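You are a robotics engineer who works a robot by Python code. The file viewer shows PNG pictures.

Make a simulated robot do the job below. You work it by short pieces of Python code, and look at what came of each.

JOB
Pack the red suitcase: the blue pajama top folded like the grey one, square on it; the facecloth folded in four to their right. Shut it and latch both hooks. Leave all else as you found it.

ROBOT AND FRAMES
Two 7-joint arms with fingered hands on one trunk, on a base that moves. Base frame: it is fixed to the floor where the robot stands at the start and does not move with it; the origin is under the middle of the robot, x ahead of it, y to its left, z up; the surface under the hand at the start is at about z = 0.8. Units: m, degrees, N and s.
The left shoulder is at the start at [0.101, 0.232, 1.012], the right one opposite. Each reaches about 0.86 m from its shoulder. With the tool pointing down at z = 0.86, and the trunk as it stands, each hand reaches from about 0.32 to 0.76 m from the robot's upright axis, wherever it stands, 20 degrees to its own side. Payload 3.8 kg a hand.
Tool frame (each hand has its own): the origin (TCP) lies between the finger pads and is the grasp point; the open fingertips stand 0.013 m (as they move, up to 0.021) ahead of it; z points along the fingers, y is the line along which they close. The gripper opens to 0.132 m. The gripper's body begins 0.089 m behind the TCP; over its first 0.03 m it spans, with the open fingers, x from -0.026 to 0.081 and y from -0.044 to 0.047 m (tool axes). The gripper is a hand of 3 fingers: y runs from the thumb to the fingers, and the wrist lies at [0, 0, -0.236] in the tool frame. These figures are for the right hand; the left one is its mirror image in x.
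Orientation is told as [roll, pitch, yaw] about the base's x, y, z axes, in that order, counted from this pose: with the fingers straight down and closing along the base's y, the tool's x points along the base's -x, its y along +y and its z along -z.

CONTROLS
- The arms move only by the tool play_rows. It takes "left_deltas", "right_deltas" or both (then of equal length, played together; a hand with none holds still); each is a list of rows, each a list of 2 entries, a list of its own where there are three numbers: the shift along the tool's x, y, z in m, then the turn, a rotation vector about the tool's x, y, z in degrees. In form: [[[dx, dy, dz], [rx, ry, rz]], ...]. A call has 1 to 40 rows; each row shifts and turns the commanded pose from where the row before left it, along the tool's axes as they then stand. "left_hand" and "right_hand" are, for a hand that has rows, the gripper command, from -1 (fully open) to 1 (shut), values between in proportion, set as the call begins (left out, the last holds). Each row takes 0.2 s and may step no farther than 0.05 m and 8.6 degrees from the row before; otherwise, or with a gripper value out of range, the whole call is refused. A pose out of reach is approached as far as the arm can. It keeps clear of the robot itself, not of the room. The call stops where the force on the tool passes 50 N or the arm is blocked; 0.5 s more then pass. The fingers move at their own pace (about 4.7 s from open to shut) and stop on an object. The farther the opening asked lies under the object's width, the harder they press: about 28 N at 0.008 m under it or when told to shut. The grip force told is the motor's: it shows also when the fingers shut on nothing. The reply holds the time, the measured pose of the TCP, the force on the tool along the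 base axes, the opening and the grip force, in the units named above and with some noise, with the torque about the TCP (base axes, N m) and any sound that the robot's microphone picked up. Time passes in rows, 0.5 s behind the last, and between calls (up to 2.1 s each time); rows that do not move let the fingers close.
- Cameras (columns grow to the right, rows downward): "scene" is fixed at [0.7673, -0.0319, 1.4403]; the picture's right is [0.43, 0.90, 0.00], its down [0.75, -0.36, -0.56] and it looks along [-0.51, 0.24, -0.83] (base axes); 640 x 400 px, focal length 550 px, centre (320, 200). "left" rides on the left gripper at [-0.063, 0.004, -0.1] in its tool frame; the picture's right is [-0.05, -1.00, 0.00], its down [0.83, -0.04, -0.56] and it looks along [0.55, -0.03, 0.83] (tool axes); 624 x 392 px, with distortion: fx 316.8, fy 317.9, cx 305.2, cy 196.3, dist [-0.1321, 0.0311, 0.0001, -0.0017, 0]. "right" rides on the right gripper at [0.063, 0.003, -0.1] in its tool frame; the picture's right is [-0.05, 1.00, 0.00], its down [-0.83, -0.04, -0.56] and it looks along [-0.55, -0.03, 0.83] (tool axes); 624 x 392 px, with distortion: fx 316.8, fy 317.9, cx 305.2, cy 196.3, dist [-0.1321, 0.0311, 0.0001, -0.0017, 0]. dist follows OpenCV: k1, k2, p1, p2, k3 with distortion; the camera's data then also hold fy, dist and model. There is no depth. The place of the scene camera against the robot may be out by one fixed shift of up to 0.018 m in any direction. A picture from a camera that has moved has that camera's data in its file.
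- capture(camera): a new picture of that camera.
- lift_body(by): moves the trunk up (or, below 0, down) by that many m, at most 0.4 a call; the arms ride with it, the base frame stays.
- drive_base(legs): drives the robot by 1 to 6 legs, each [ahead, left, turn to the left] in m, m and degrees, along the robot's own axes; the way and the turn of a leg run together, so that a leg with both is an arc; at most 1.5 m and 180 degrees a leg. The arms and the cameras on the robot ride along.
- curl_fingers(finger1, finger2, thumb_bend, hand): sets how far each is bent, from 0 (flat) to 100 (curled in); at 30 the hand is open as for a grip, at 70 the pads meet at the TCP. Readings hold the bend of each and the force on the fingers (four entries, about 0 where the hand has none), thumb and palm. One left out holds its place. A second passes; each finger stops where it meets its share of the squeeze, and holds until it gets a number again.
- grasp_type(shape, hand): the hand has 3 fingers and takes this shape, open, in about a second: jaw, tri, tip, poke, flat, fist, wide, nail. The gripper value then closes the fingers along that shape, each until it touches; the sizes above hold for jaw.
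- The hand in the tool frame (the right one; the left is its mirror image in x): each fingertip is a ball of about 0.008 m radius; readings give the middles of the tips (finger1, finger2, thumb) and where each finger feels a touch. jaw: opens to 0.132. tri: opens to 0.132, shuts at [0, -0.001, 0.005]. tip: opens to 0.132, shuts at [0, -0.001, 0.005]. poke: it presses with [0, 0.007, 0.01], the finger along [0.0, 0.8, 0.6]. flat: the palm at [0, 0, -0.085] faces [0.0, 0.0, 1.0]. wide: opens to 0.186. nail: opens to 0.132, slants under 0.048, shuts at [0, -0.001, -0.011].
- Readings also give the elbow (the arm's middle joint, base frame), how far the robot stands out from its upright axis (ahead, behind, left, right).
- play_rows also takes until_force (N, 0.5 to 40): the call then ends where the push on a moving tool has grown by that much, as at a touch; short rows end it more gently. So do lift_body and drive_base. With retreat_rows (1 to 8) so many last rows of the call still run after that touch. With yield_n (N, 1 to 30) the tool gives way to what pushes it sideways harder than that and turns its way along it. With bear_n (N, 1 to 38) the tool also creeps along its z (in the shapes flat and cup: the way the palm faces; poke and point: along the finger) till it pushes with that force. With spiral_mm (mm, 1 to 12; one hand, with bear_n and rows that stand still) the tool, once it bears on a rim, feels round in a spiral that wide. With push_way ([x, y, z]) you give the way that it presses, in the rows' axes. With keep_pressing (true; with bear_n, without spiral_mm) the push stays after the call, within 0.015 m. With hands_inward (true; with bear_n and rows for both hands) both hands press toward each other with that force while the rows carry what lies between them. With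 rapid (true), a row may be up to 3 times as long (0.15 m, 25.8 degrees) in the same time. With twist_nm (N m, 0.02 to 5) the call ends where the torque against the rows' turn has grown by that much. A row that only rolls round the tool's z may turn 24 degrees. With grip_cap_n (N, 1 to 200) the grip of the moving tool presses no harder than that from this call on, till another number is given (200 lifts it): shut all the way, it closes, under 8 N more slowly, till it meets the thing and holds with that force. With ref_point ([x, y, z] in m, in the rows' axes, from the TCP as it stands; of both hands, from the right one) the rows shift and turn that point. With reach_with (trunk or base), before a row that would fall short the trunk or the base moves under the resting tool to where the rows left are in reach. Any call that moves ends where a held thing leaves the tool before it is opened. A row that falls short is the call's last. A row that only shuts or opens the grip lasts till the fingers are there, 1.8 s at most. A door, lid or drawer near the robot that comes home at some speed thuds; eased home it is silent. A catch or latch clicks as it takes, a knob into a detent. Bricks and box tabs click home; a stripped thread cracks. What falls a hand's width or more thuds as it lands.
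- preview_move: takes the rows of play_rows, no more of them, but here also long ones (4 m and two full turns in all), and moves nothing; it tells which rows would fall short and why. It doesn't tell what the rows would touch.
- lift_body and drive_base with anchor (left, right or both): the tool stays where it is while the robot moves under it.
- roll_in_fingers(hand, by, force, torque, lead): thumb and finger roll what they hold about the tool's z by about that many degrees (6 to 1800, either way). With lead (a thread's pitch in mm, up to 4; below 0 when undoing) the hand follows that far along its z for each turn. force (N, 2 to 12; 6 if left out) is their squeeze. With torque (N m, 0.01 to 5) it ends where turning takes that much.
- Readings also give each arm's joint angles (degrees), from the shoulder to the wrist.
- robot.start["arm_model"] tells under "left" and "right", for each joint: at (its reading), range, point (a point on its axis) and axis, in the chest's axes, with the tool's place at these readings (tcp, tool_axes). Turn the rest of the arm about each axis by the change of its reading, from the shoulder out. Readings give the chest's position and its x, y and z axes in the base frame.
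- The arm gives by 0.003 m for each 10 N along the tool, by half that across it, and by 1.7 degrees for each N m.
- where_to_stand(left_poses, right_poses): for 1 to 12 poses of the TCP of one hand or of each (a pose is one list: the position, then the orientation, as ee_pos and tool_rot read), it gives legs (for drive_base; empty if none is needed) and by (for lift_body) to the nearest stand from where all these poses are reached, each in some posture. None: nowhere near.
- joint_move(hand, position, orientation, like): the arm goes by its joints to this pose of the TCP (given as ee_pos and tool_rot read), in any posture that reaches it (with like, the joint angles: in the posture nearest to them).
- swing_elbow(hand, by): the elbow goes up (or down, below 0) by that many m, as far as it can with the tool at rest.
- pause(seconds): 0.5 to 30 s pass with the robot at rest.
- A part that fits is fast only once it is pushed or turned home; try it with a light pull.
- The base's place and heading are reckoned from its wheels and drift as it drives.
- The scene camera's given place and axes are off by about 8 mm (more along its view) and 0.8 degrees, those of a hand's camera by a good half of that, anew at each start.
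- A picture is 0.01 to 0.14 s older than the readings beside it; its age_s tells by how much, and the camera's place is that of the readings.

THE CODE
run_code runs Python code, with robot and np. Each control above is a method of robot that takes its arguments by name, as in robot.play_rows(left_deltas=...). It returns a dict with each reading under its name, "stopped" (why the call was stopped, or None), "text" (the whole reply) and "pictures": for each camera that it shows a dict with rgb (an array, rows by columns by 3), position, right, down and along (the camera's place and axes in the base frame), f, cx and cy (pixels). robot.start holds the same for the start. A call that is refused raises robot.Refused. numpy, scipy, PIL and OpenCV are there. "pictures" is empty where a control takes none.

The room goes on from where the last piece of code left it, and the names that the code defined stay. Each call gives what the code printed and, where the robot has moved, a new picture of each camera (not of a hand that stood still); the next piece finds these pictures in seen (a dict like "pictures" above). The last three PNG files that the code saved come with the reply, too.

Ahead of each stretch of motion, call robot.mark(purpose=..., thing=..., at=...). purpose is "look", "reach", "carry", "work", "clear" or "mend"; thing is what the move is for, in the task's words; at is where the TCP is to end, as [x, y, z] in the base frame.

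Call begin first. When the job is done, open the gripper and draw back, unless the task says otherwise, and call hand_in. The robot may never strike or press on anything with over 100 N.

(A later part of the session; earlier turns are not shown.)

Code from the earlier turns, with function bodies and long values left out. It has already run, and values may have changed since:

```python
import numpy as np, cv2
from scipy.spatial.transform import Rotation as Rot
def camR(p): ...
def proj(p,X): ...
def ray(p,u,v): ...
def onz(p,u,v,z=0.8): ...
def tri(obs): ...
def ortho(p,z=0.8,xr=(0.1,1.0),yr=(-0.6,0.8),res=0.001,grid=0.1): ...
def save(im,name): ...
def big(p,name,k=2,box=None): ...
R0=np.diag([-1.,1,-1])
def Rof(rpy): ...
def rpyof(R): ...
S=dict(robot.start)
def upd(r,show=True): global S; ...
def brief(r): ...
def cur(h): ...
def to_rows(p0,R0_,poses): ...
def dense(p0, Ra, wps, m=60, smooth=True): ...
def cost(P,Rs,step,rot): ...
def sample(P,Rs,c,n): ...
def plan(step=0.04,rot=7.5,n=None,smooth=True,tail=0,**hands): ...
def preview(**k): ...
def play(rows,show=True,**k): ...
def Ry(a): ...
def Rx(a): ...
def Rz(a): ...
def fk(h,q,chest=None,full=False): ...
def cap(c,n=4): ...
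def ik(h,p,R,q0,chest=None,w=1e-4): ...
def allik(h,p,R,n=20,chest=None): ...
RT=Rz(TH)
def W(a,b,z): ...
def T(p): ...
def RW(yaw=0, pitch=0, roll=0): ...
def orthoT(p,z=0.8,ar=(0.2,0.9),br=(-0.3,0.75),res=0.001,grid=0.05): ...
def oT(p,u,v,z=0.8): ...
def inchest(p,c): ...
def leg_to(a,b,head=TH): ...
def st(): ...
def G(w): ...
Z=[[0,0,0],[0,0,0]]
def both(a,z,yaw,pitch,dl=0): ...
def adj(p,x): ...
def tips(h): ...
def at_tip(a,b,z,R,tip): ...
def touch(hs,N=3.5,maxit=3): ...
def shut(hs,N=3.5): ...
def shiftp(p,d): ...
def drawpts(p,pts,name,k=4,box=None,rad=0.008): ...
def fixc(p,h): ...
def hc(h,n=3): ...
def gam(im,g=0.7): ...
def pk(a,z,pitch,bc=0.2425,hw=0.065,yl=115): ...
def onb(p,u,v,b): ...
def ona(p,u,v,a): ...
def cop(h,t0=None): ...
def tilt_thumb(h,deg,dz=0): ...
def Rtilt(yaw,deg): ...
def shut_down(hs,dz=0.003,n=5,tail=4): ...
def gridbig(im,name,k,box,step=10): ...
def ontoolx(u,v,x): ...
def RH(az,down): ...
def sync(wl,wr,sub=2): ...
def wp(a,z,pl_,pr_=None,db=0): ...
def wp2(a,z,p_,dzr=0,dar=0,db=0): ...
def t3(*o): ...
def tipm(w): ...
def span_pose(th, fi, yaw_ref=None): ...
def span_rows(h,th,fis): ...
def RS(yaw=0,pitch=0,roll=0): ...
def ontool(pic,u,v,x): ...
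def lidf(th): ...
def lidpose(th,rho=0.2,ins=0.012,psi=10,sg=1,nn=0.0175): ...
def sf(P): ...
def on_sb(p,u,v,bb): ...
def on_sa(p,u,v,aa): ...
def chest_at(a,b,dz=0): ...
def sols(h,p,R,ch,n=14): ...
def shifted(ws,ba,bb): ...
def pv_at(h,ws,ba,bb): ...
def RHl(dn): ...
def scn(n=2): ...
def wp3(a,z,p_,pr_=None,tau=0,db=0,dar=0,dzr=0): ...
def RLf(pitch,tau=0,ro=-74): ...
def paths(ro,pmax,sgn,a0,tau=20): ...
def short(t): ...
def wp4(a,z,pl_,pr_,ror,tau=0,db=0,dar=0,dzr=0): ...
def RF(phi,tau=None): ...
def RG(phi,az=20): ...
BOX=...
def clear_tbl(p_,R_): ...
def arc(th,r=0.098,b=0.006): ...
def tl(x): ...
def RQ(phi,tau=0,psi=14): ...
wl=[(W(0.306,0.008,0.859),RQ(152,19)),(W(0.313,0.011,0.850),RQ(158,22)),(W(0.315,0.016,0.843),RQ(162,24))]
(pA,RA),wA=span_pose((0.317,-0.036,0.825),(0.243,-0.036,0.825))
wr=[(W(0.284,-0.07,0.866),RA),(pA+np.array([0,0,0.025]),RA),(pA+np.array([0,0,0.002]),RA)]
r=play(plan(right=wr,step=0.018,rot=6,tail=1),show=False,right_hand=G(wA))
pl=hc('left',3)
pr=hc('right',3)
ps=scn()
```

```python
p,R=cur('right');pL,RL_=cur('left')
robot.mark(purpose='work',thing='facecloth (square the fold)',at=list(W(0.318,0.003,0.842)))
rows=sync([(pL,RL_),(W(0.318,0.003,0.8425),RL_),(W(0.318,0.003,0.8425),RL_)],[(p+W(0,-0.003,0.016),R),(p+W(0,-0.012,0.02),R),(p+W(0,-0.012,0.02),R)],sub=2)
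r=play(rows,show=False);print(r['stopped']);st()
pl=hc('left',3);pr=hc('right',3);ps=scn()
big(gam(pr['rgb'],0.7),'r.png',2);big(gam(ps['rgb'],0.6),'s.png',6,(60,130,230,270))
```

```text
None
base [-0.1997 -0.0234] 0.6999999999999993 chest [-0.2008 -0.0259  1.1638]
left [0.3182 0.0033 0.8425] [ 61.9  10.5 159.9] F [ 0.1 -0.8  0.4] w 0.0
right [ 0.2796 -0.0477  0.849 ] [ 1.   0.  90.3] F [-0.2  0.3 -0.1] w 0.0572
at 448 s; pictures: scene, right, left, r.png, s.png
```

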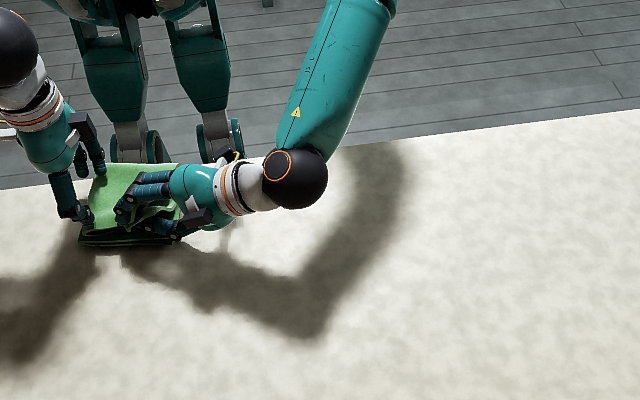

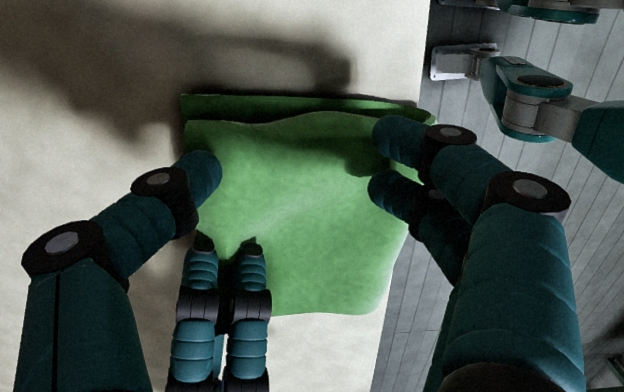

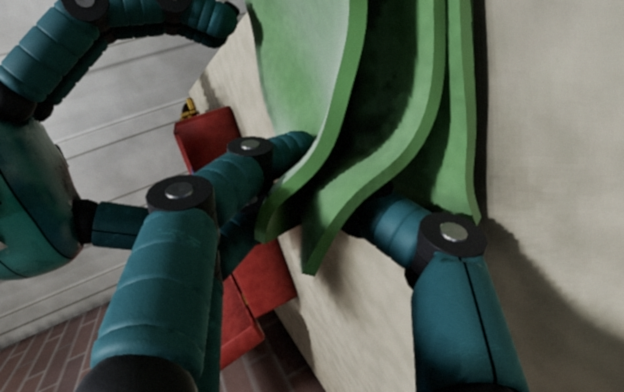

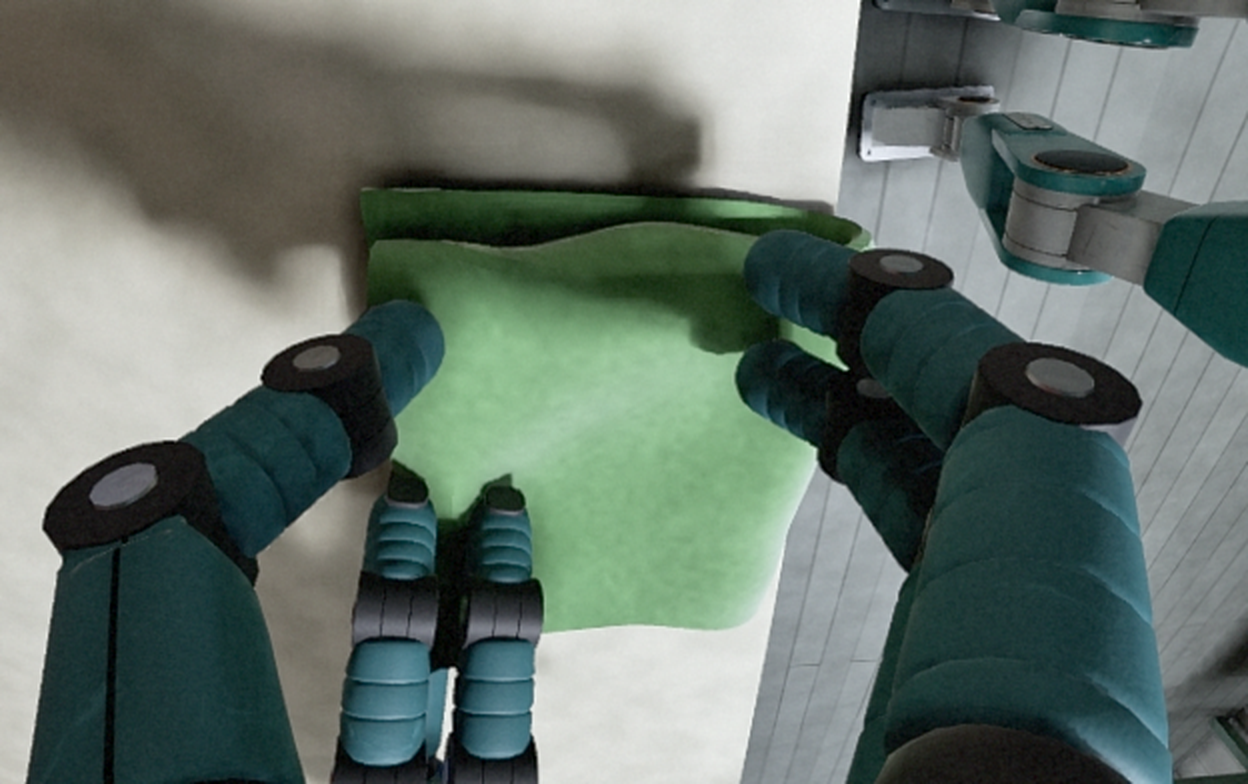

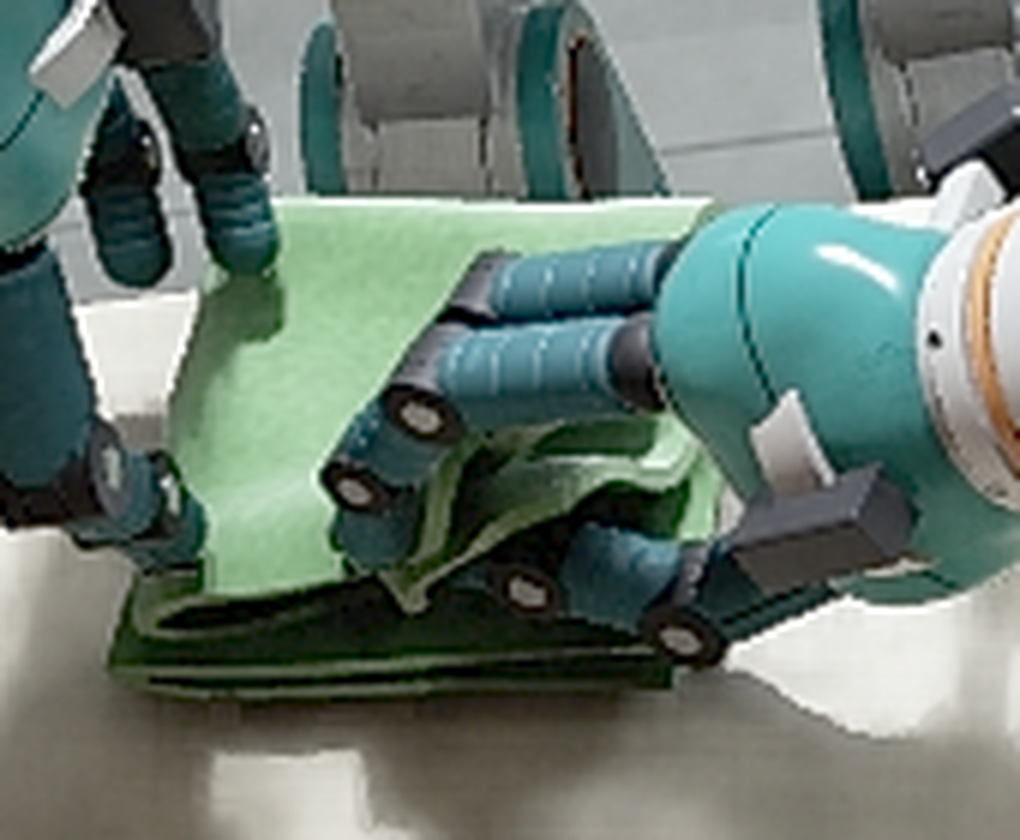

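```python
print('flap tube tip',t3((ps,60+133/6,130+607/6),(pr,186,121)))
print('lower tube tip',t3((ps,60+110/6,130+665/6),(pr,181,95)))
(pA,RA),wA=span_pose((0.314,-0.042,0.825),(0.240,-0.038,0.825))
robot.mark(purpose='work',thing='facecloth (hold down)',at=list(pA))
r=play(plan(right=[(pA+np.array([0,0,0.0005]),RA)],n=3,tail=0),show=False);print(r['stopped'])
touch(['right'],3.5)
pL,RL_=cur('left')
wl=[(pL+W(0.016,0.012,0.003),RL_),(W(0.352,0.045,0.850),RL_),(W(0.345,0.11,0.868),RQ(156,26))]
robot.mark(purpose='clear',thing='facecloth',at=list(wl[-1][0]))
r=play(plan(left=[(pL+W(0,0,0.003),RL_)],n=2,tail=2),show=False,left_hand=G(0.02))
r=play(plan(left=wl,step=0.012,rot=5,tail=1),show=False);print(r['stopped']);st()
pl=hc('left',3);pr=hc('right',3);ps=scn()
big(gam(pl['rgb'],0.6),'l.png',2);big(gam(pr['rgb'],0.7),'r.png',2);big(gam(ps['rgb'],0.6),'s.png',6,(60,130,230,270))
```

```text
flap tube tip (array([ 0.3246, -0.0613,  0.8261]), array([0.0012, 0.0012]))
lower tube tip (array([ 0.3294, -0.0697,  0.8135]), array([0.0005, 0.0005]))
None
None
base [-0.1997 -0.0234] 0.6999999999999993 chest [-0.2008 -0.0261  1.1638]
left [0.3449 0.1095 0.8686] [ 58.3  14.3 156.1] F [ 0.4 -1.   0. ] w 0.0212
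right [ 0.2765 -0.0405  0.8282] [ 0.7  0.  86.5] F [-0.5 -0.1  2.5] w 0.0563
at 454 s; pictures: scene, right, left, l.png, r.png, s.png
```

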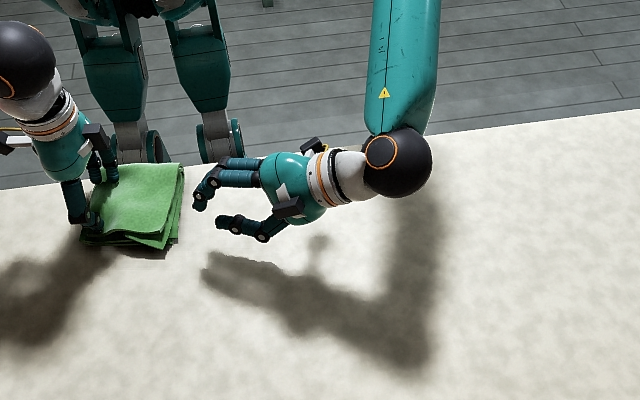

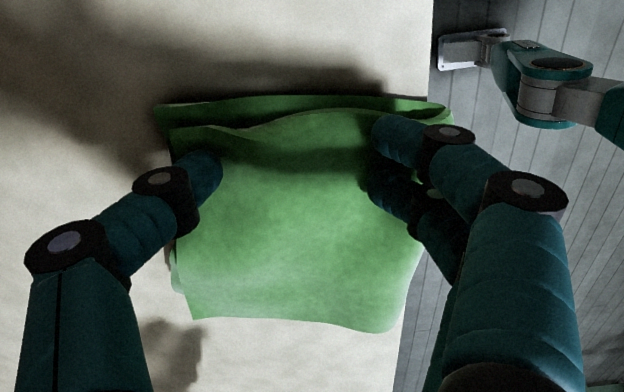

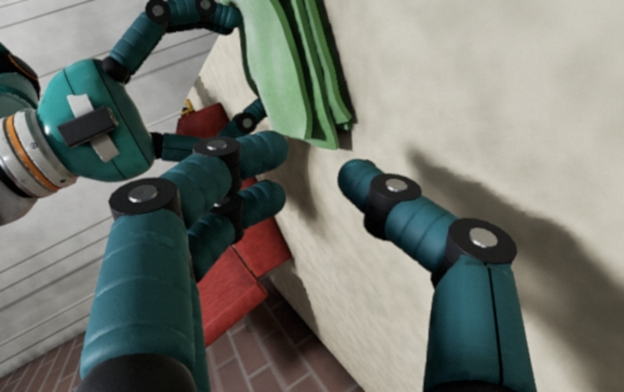

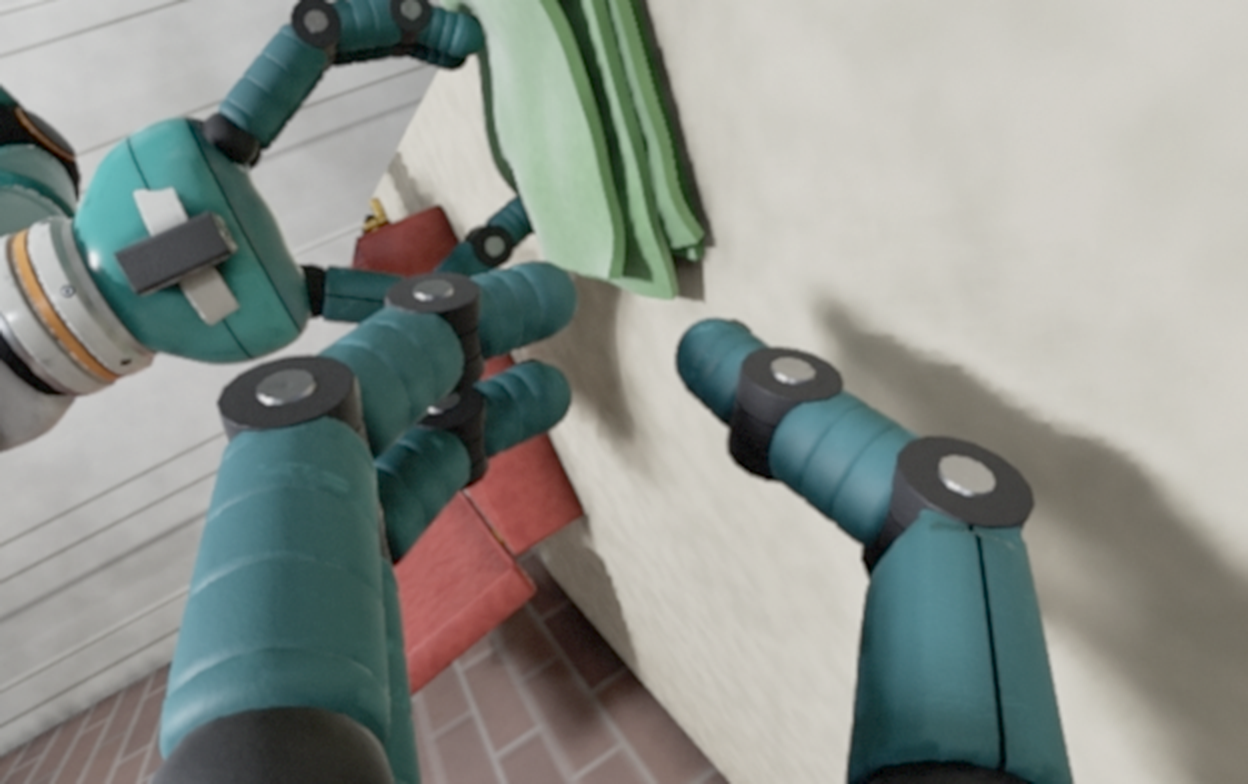

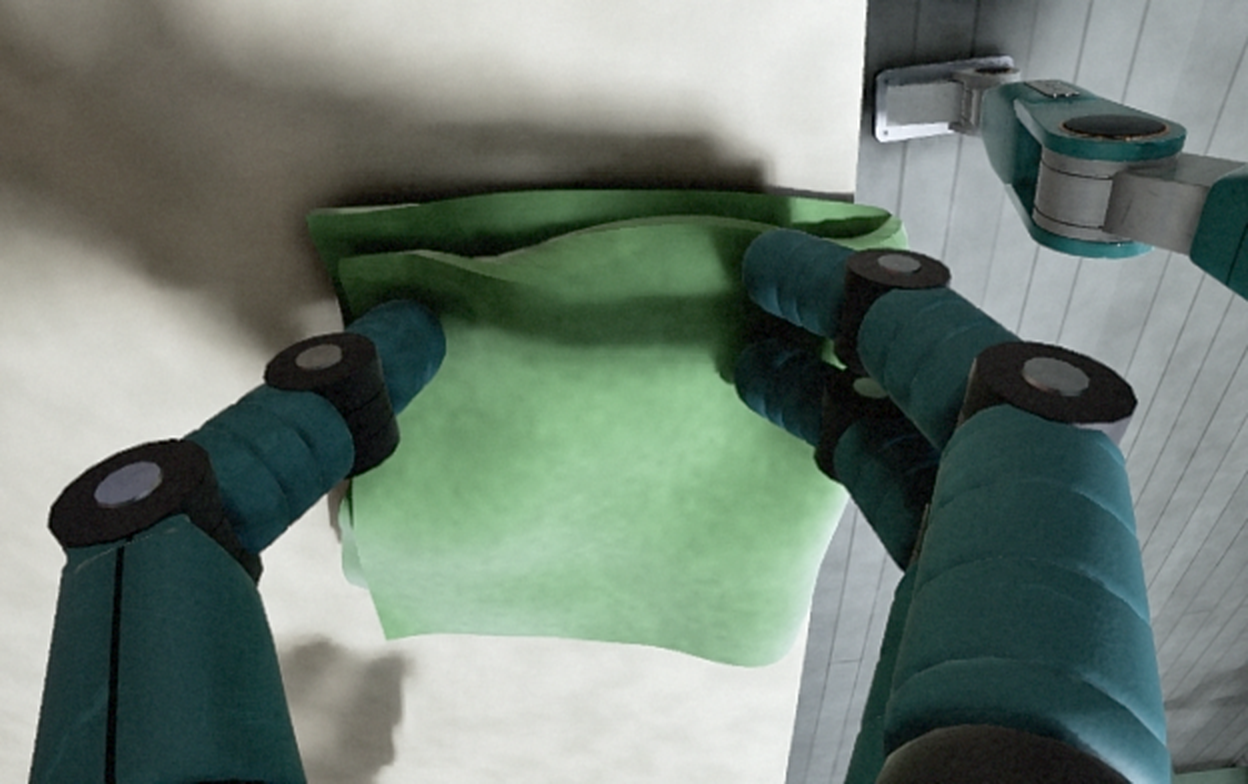

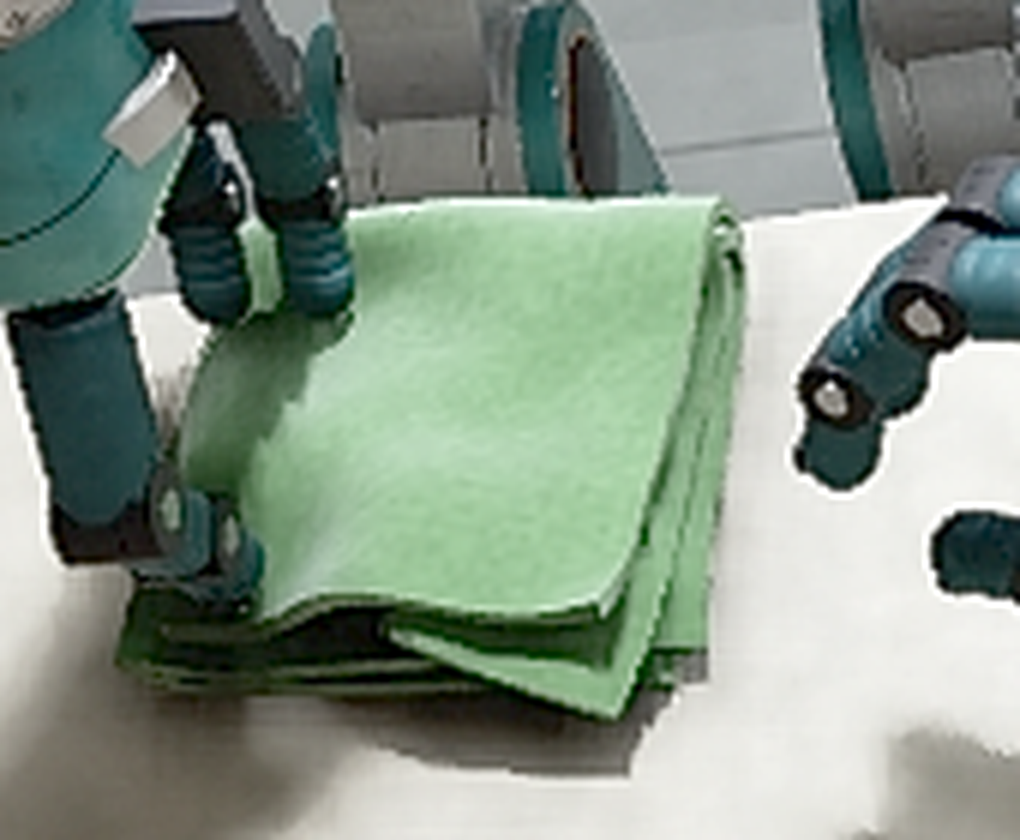

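```python
print(S['stands out'],S['trunk travel left (down, up)'],S['right_joint angles'],S['left_joint angles'])
print('corners: top',t3((ps,60+603/6,130+608/6),(pl,309,138)),'T top',t3((ps,60+618/6,130+716/6),(pl,337,147)),'T low',t3((ps,60+706/6,130+647/6),(pl,351,119)))
for ba in(-0.20,-0.26,-0.30):
  for az in(0,20):
    for pt in(55,65,75,85):
        R=Rz(az)@RW(90,pt);g=W(0.198,-0.008,0.803)
        ws=[(W(0.24,-0.09,0.88),Rz(az)@RW(90,20)),(g-0.05*R[:,2]+np.array([0,0,0.01]),R),(g,R)]
        print(ba,az,pt,short(pv_at('right',ws,ba,-0.023)[1])[:150])
```

```text
[0.65, 0.28, 0.44, 0.35] [-0.459, 0.022] [80.8, 28.8, -65.9, 84.0, 72.8, -90.3, -106.9] [81.1, 45.8, -85.6, 45.6, -21.2, 78.6, 53.6]
corners: top (array([0.3418, 0.0373, 0.8302]), array([0.0016, 0.0016])) T top (array([0.3562, 0.035 , 0.812 ]), array([0.0027, 0.0027])) T low (array([0.3398, 0.0528, 0.8067]), array([0.002, 0.002]))
-0.2 0 55 right hand would fall short: row 3, 4 (row 3: the arm would meet the robot's body; short by 0.023 m and 7.0 degrees; another posture of the arm reache
-0.2 0 65 right hand would fall short: row 4, 5 (row 4: the arm would meet the robot's body; short by 0.042 m and 15.0 degrees; another posture of the arm reach
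-0.2 0 75 right hand would fall short: row 5 (row 5: the arm would meet the robot's body; short by 0.026 m and 11.0 degrees; another posture of the arm reaches 
-0.2 0 85 ok
-0.2 20 55 ok
-0.2 20 65 ok
-0.2 20 75 ok
-0.2 20 85 ok
-0.26 0 55 ok
-0.26 0 65 ok
-0.26 0 75 ok
-0.26 0 85 ok
-0.26 20 55 ok
-0.26 20 65 ok
-0.26 20 75 ok
-0.26 20 85 ok
-0.3 0 55 ok
-0.3 0 65 ok
-0.3 0 75 ok
-0.3 0 85 ok
-0.3 20 55 ok
-0.3 20 65 ok
-0.3 20 75 ok
-0.3 20 85 ok
at 454 s; pictures: scene
```

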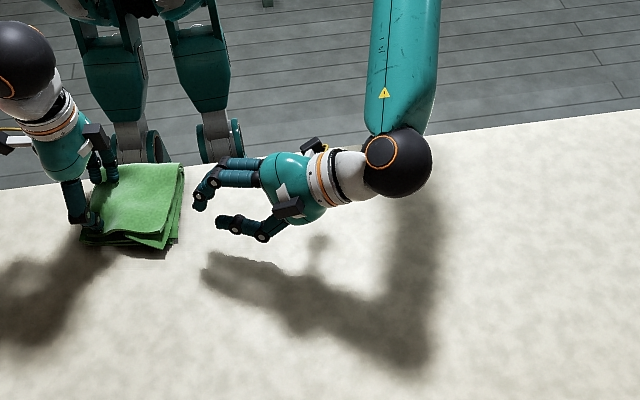

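```python
(pA,RA),wA=span_pose((0.308,0.024,0.8245),(0.304,-0.032,0.8255));print(T(pA),wA,Rot.from_matrix(RT.T@RA@R0).as_euler('xyz',degrees=True))
p,R=cur('right');pL,RL_=cur('left')
Rg=Rz(4)@RW(90,82);g=W(0.200,-0.078,0.801)
pre=g-0.062*Rg[:,2]+np.array([0,0,0.004])
wr=[(p+W(-0.002,-0.005,0.028),R),(W(0.215,-0.10,0.885),Rz(4)@RW(90,25)),(W(0.15,-0.10,0.85),Rz(4)@RW(90,62)),(pre,Rg)]
wl=[(W(0.335,0.095,0.885),Rot.from_rotvec(Rot.from_matrix(RA@RL_.T).as_rotvec()*0.35).as_matrix()@RL_),(W(0.312,0.02,0.878),RA),(pA+np.array([0,0,0.022]),RA),(pA+np.array([0,0,0.002]),RA)]
rows=plan(right=wr,left=wl,step=0.025,rot=7.5,tail=1)
print(len(rows['left_deltas']),robot.preview_move(**rows)['text'].split('\n')[0])
rows2=plan(right=wr+[(g,Rg)],left=wl+[(pA+W(-0.035,-0.07,0),RA)],step=0.04,rot=8.5,tail=1)
print(len(rows2['left_deltas']),robot.preview_move(**rows2)['text'].split('\n')[0])
def trace(rows,h):
    p,R=cur(h);out=[]
    for d,rv in rows[h+'_deltas']:
        p=p+R@np.array(d);R=R@Rot.from_rotvec(np.radians(rv)).as_matrix();out.append((p,R))
    return out
for (a,Ra),(b,Rb) in zip(trace(rows,'left'),trace(rows,'right')):
    A=[a+Ra@c for c in BOX]+[a];B=[b+Rb@(np.array(c)*[-1,1,1]) for c in BOX]+[b]
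    print(T(a).round(3),T(b).round(3),round(min(np.linalg.norm(x-y) for x in A for y in B),3))
```

```text
[ 0.306  -0.0044  0.8296] 0.03914693572246153 [  2.1084   0.     175.9144]
14 right hand would fall short: row 11, 12, 13 (row 11: the arm would meet the robot's body; short by 0.012 m and 6.0 degrees; another posture of the arm reaches the last pose; with reach_with the robot looks for a place from which the rows are in reach)
13 right hand would fall short: row 9, 10 (row 9: the arm would meet the robot's body; short by 0.012 m and 6.0 degrees; another posture of the arm reaches the last pose; with reach_with the robot looks for a place from which the rows are in reach)
[0.342 0.106 0.873] [ 0.273 -0.046  0.85 ] 0.107
[0.34  0.102 0.878] [ 0.26  -0.059  0.863] 0.122
[0.337 0.098 0.882] [ 0.244 -0.073  0.871] 0.131
[0.334 0.091 0.884] [ 0.229 -0.087  0.878] 0.141
[0.331 0.08  0.884] [ 0.214 -0.099  0.883] 0.143
[0.327 0.069 0.883] [ 0.201 -0.1    0.878] 0.139
[0.324 0.058 0.882] [ 0.189 -0.1    0.871] 0.136
[0.32  0.047 0.881] [ 0.177 -0.1    0.864] 0.137
[0.317 0.036 0.88 ] [ 0.164 -0.1    0.858] 0.143
[0.314 0.025 0.878] [ 0.153 -0.099  0.85 ] 0.137
[0.31  0.01  0.867] [ 0.147 -0.095  0.839] 0.13
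[ 0.307 -0.     0.851] [ 0.143 -0.089  0.826] 0.13
[ 0.306 -0.004  0.832] [ 0.139 -0.082  0.814] 0.136
[ 0.306 -0.004  0.832] [ 0.139 -0.082  0.814] 0.136
at 454 s; pictures: scene
```

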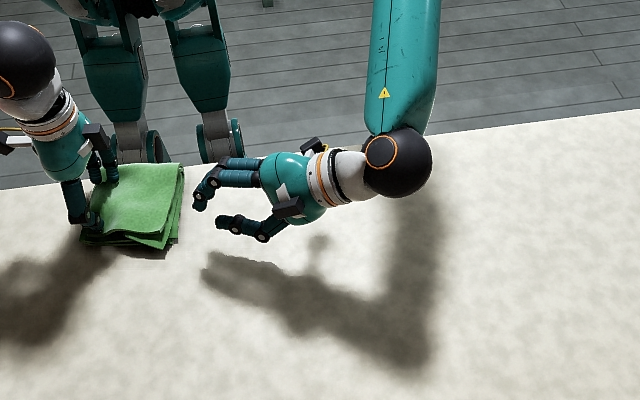

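```python
for az in(8,12,16):
    Rg=Rz(az)@RW(90,82);g=W(0.200,-0.080,0.801)
    pre=g-0.052*Rg[:,2]+np.array([0,0,0.004])
    wr=[(p+W(-0.002,-0.005,0.028),R),(W(0.22,-0.10,0.885),Rz(az)@RW(90,25)),(W(0.165,-0.105,0.855),Rz(az)@RW(90,62)),(pre,Rg)]
    rows=plan(right=wr,left=wl,step=0.025,rot=7.5,tail=1)
    print(az,len(rows['left_deltas']),short(robot.preview_move(**rows)['text'].split('\n')[0])[:150])
    rows2=plan(right=wr+[(g,Rg),(g+W(0,0,0.14),Rz(az)@RW(90,45))],step=0.03,rot=8.5,tail=1)
    print(az,len(rows2['right_deltas']),short(robot.preview_move(**rows2)['text'].split('\n')[0])[:150])
```

```text
8 14 ok
8 18 ok
12 14 ok
12 19 ok
16 14 ok
16 19 ok
at 454 s; pictures: scene
```

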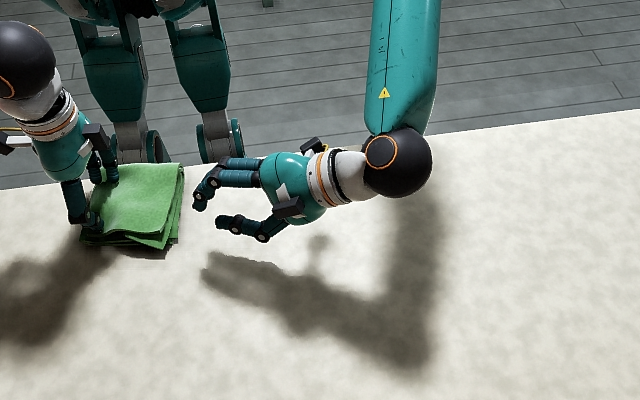

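```python
az=8
Rg=Rz(az)@RW(90,82);g=W(0.200,-0.080,0.801)
pre=g-0.052*Rg[:,2]+np.array([0,0,0.004])
wr=[(p+W(-0.002,-0.005,0.028),R),(W(0.22,-0.10,0.885),Rz(az)@RW(90,25)),(W(0.165,-0.105,0.855),Rz(az)@RW(90,62)),(pre,Rg)]
rows=plan(right=wr,left=wl,step=0.025,rot=7.5,tail=1)
robot.mark(purpose='reach',thing='facecloth (folded)',at=list(pA))
r=play(rows,show=False,left_hand=G(wA),right_hand=G(0.056));print(r['stopped'])
touch(['left'],4);st();print([T(t).round(4) for t in tips('left')],cop('left'))
pl=hc('left',3);pr=hc('right',3);ps=scn()
big(gam(pl['rgb'],0.6),'l.png',2);big(gam(pr['rgb'],0.7),'r.png',2);big(gam(ps['rgb'],0.6),'s.png',6,(60,130,230,270))
```

```text
None
base [-0.1997 -0.0234] 0.6999999999999993 chest [-0.2013 -0.0262  1.1646]
left [ 0.306  -0.004   0.8303] [  1.9   0.  175.8] F [-0.4 -0.   2.7] w 0.0396
right [ 0.1489 -0.0874  0.8113] [-81.7   0.2  97.9] F [-0.  -0.2 -0.6] w 0.0554
[array([ 0.2921, -0.0305,  0.8256]), array([ 0.3166, -0.0334,  0.8257]), array([0.308 , 0.0248, 0.8249])] [ 0.0053 -0.0173 -0.0016]
at 458 s; pictures: scene, right, left, l.png, r.png, s.png
```

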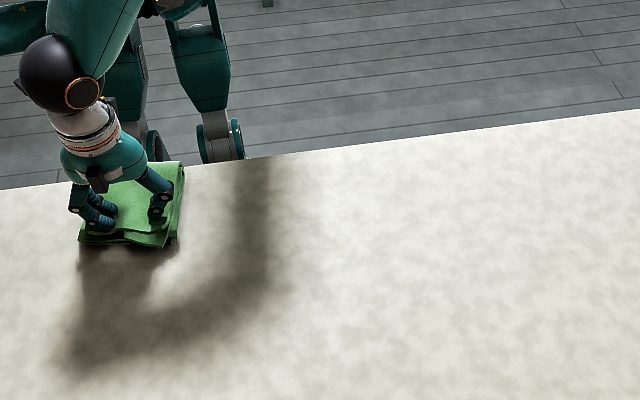

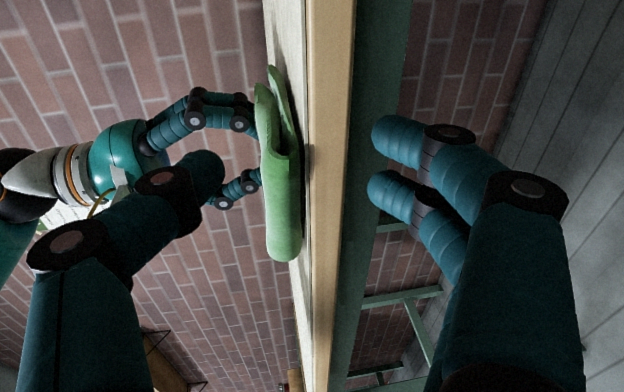

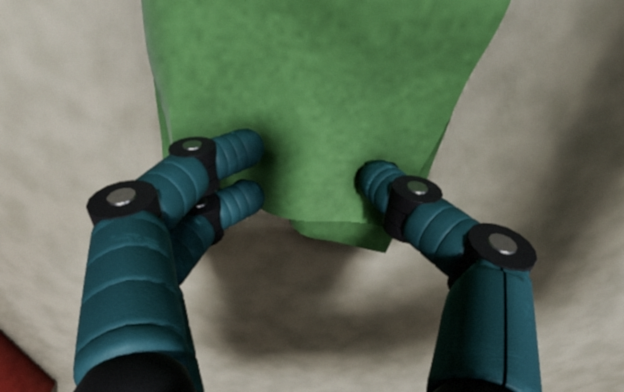

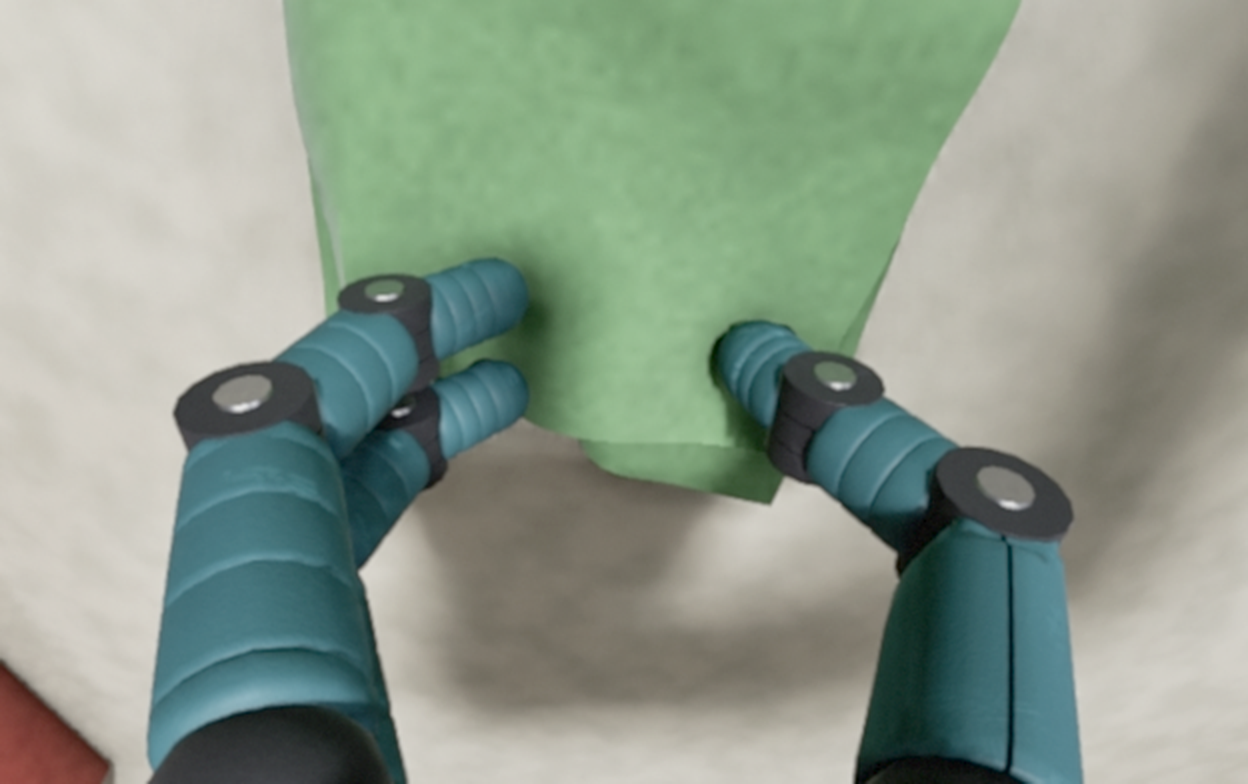

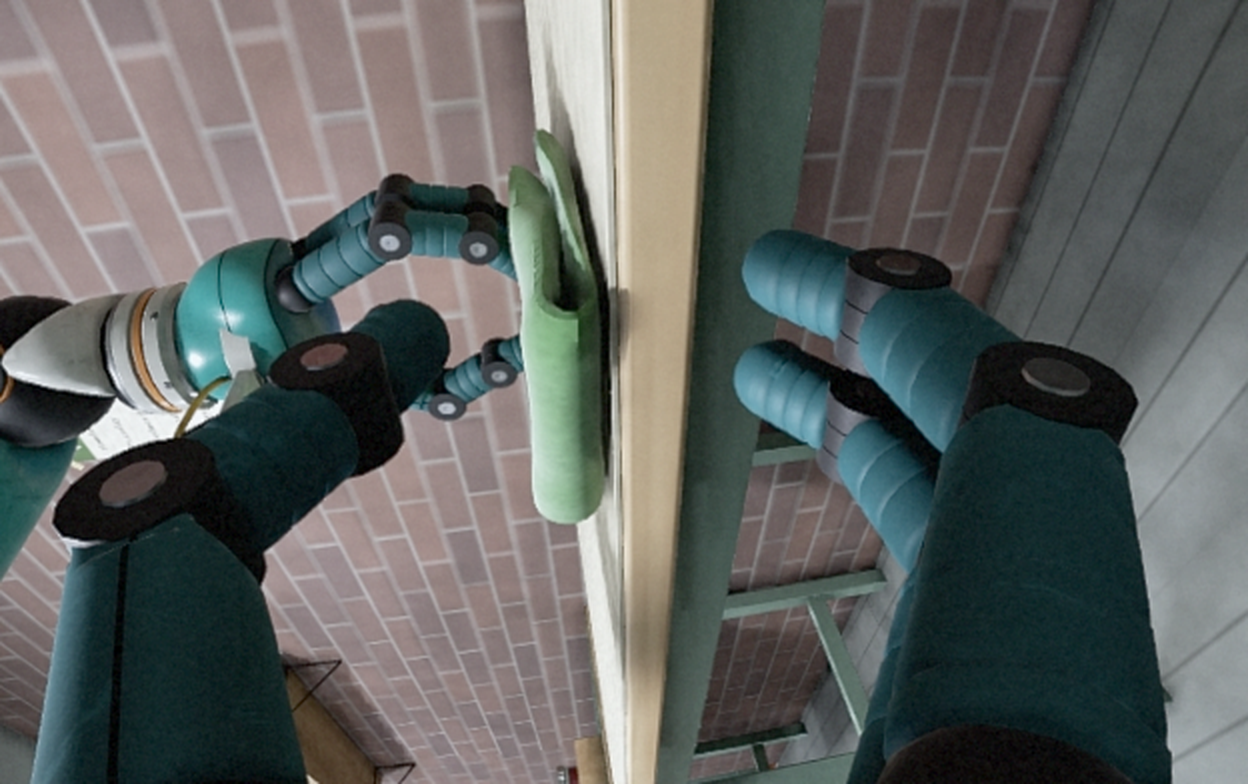

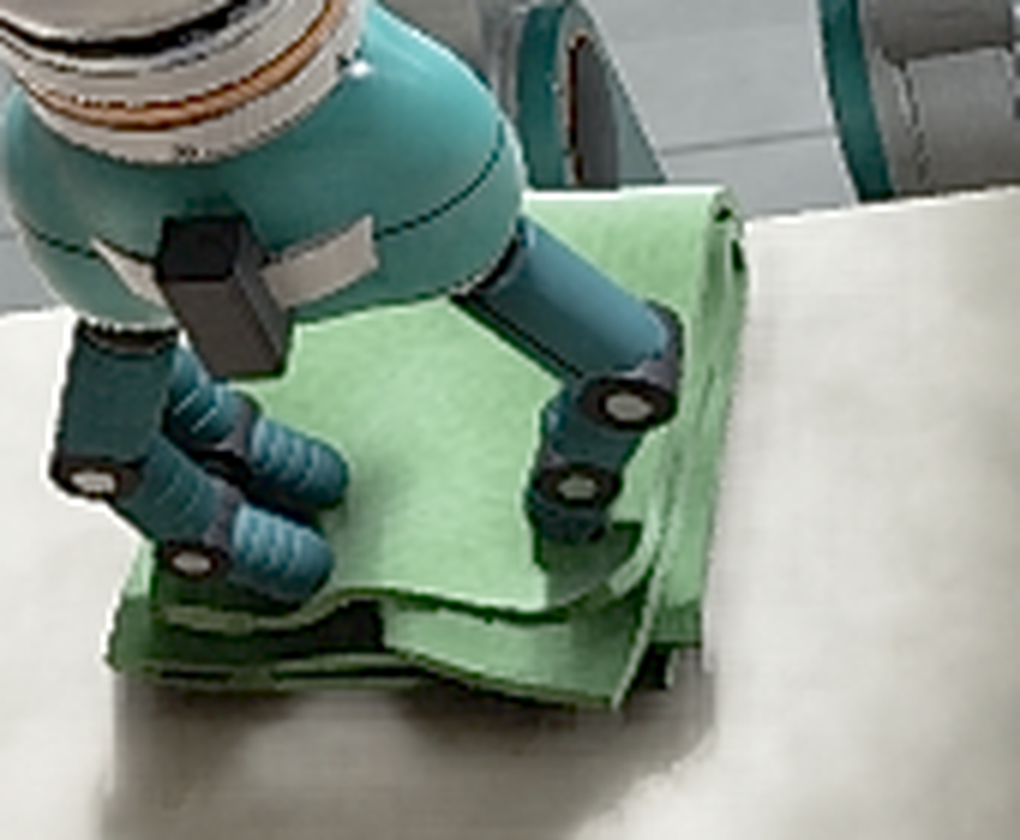

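```python
pL,RL_=cur('left')
tgt=pL+W(-0.035,-0.068,0)
rows=plan(left=[(tgt,Rz(7)@RL_)],n=10,tail=1)
robot.mark(purpose='carry',thing='facecloth (to the table edge)',at=list(tgt))
r=play(rows,show=False,bear_n=4.5,left_hand=G(0.052));print(r['stopped']);st()
pl=hc('left',3);pr=hc('right',3);ps=scn()
big(gam(pl['rgb'],0.6),'l.png',2);big(gam(pr['rgb'],0.7),'r.png',2);big(gam(ps['rgb'],0.6),'s.png',6,(0,130,170,270))
```

```text
None
base [-0.1997 -0.0234] 0.6999999999999993 chest [-0.2013 -0.026   1.1646]
left [ 0.2714 -0.0726  0.8273] [   1.6    0.2 -177. ] F [0.6 0.9 4.1] w 0.0382
right [ 0.1489 -0.0873  0.8113] [-81.7   0.2  97.9] F [ 0.  -0.1 -0.6] w 0.0554
at 461 s; pictures: scene, left, l.png, r.png, s.png
```

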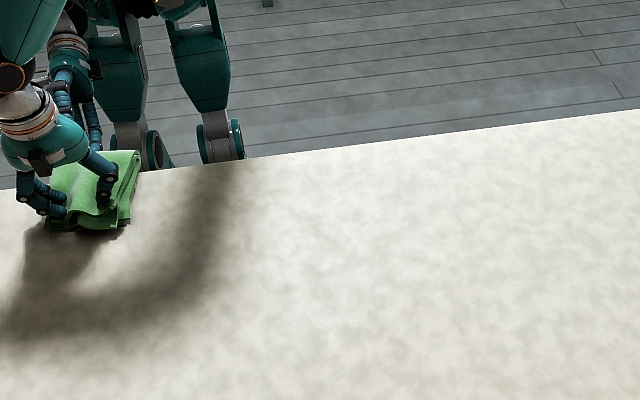

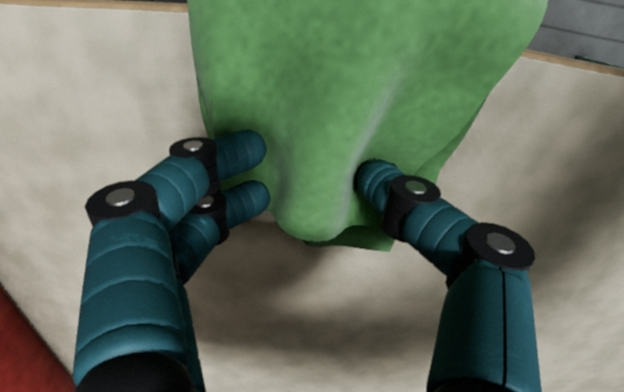

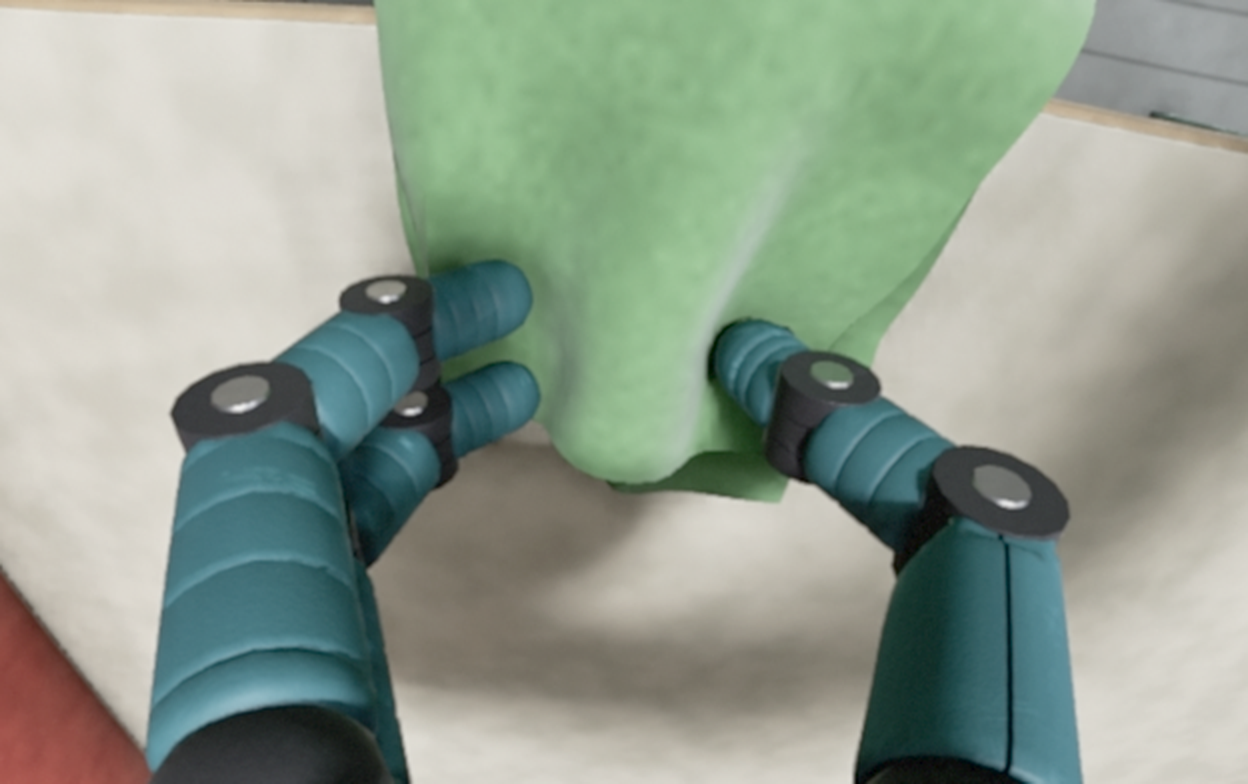

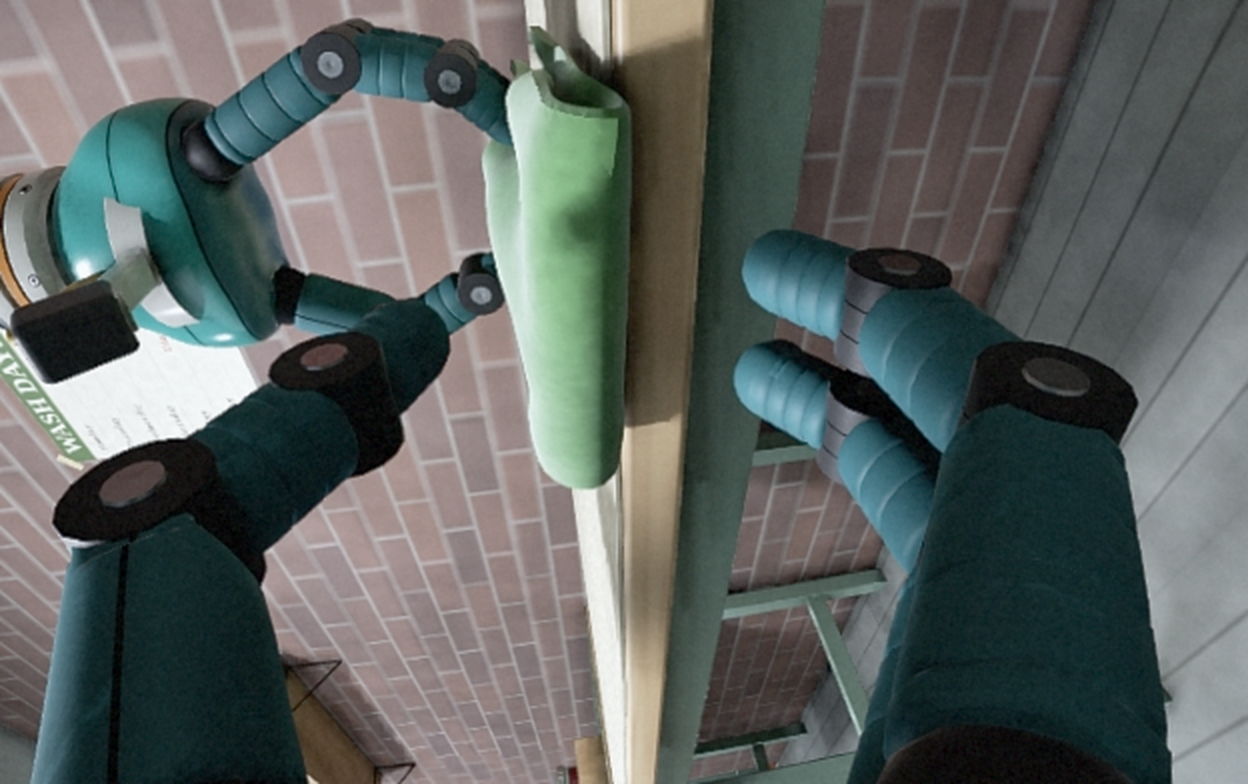

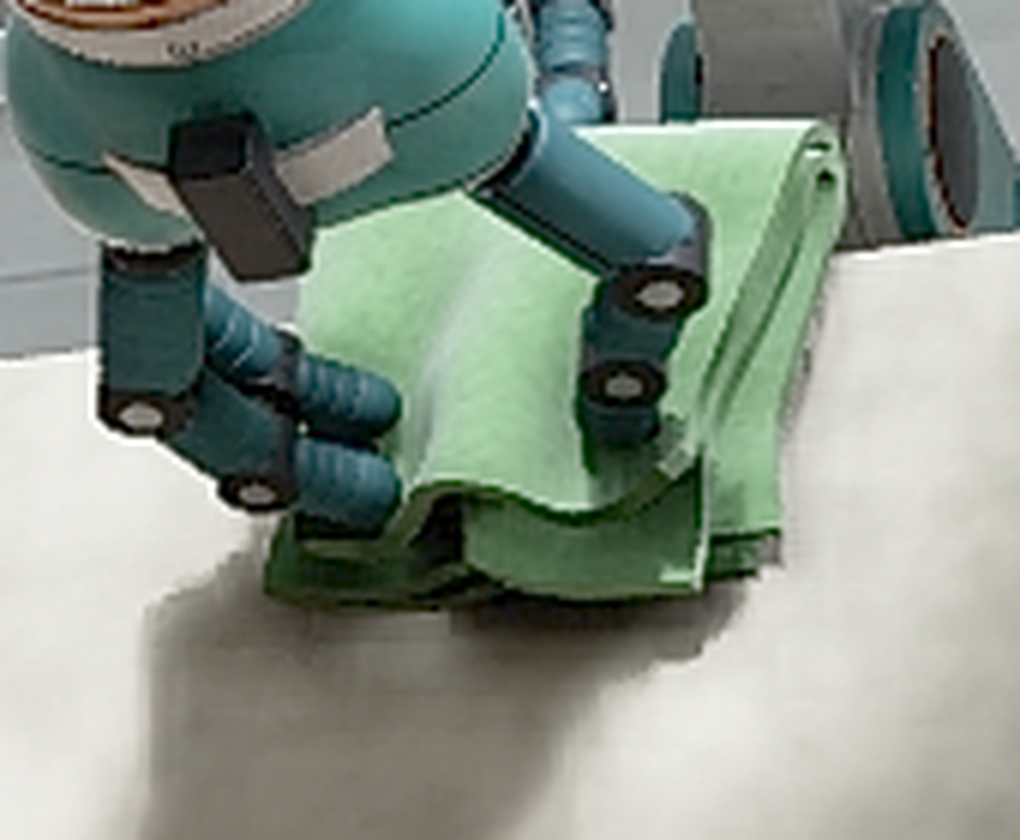

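```python
robot.mark(purpose='work',thing='facecloth (smooth flat)',at=list(cur('left')[0]))
r=upd(robot.play_rows(left_deltas=[Z]*6,bear_n=2.5,left_hand=G(0.066)),False);print(r['stopped']);st()
print([T(t).round(4) for t in tips('left')])
pl=hc('left',3);pr=hc('right',3);ps=scn()
big(gam(pl['rgb'],0.6),'l.png',2);big(gam(pr['rgb'],0.7),'r.png',2);big(gam(ps['rgb'],0.6),'s.png',6,(0,130,170,270))
```

```text
None
base [-0.1997 -0.0234] 0.6999999999999993 chest [-0.2012 -0.0261  1.1646]
left [ 0.2711 -0.0725  0.8271] [   1.6    0.1 -177. ] F [-0.1 -0.3  2.8] w 0.0455
right [ 0.1489 -0.0874  0.8115] [-81.7   0.2  97.9] F [-0.1 -0.  -0.5] w 0.0554
[array([ 0.2608, -0.1043,  0.823 ]), array([ 0.2849, -0.1032,  0.8233]), array([ 0.2693, -0.0414,  0.8224])]
at 463 s; pictures: scene, left, l.png, r.png, s.png
```

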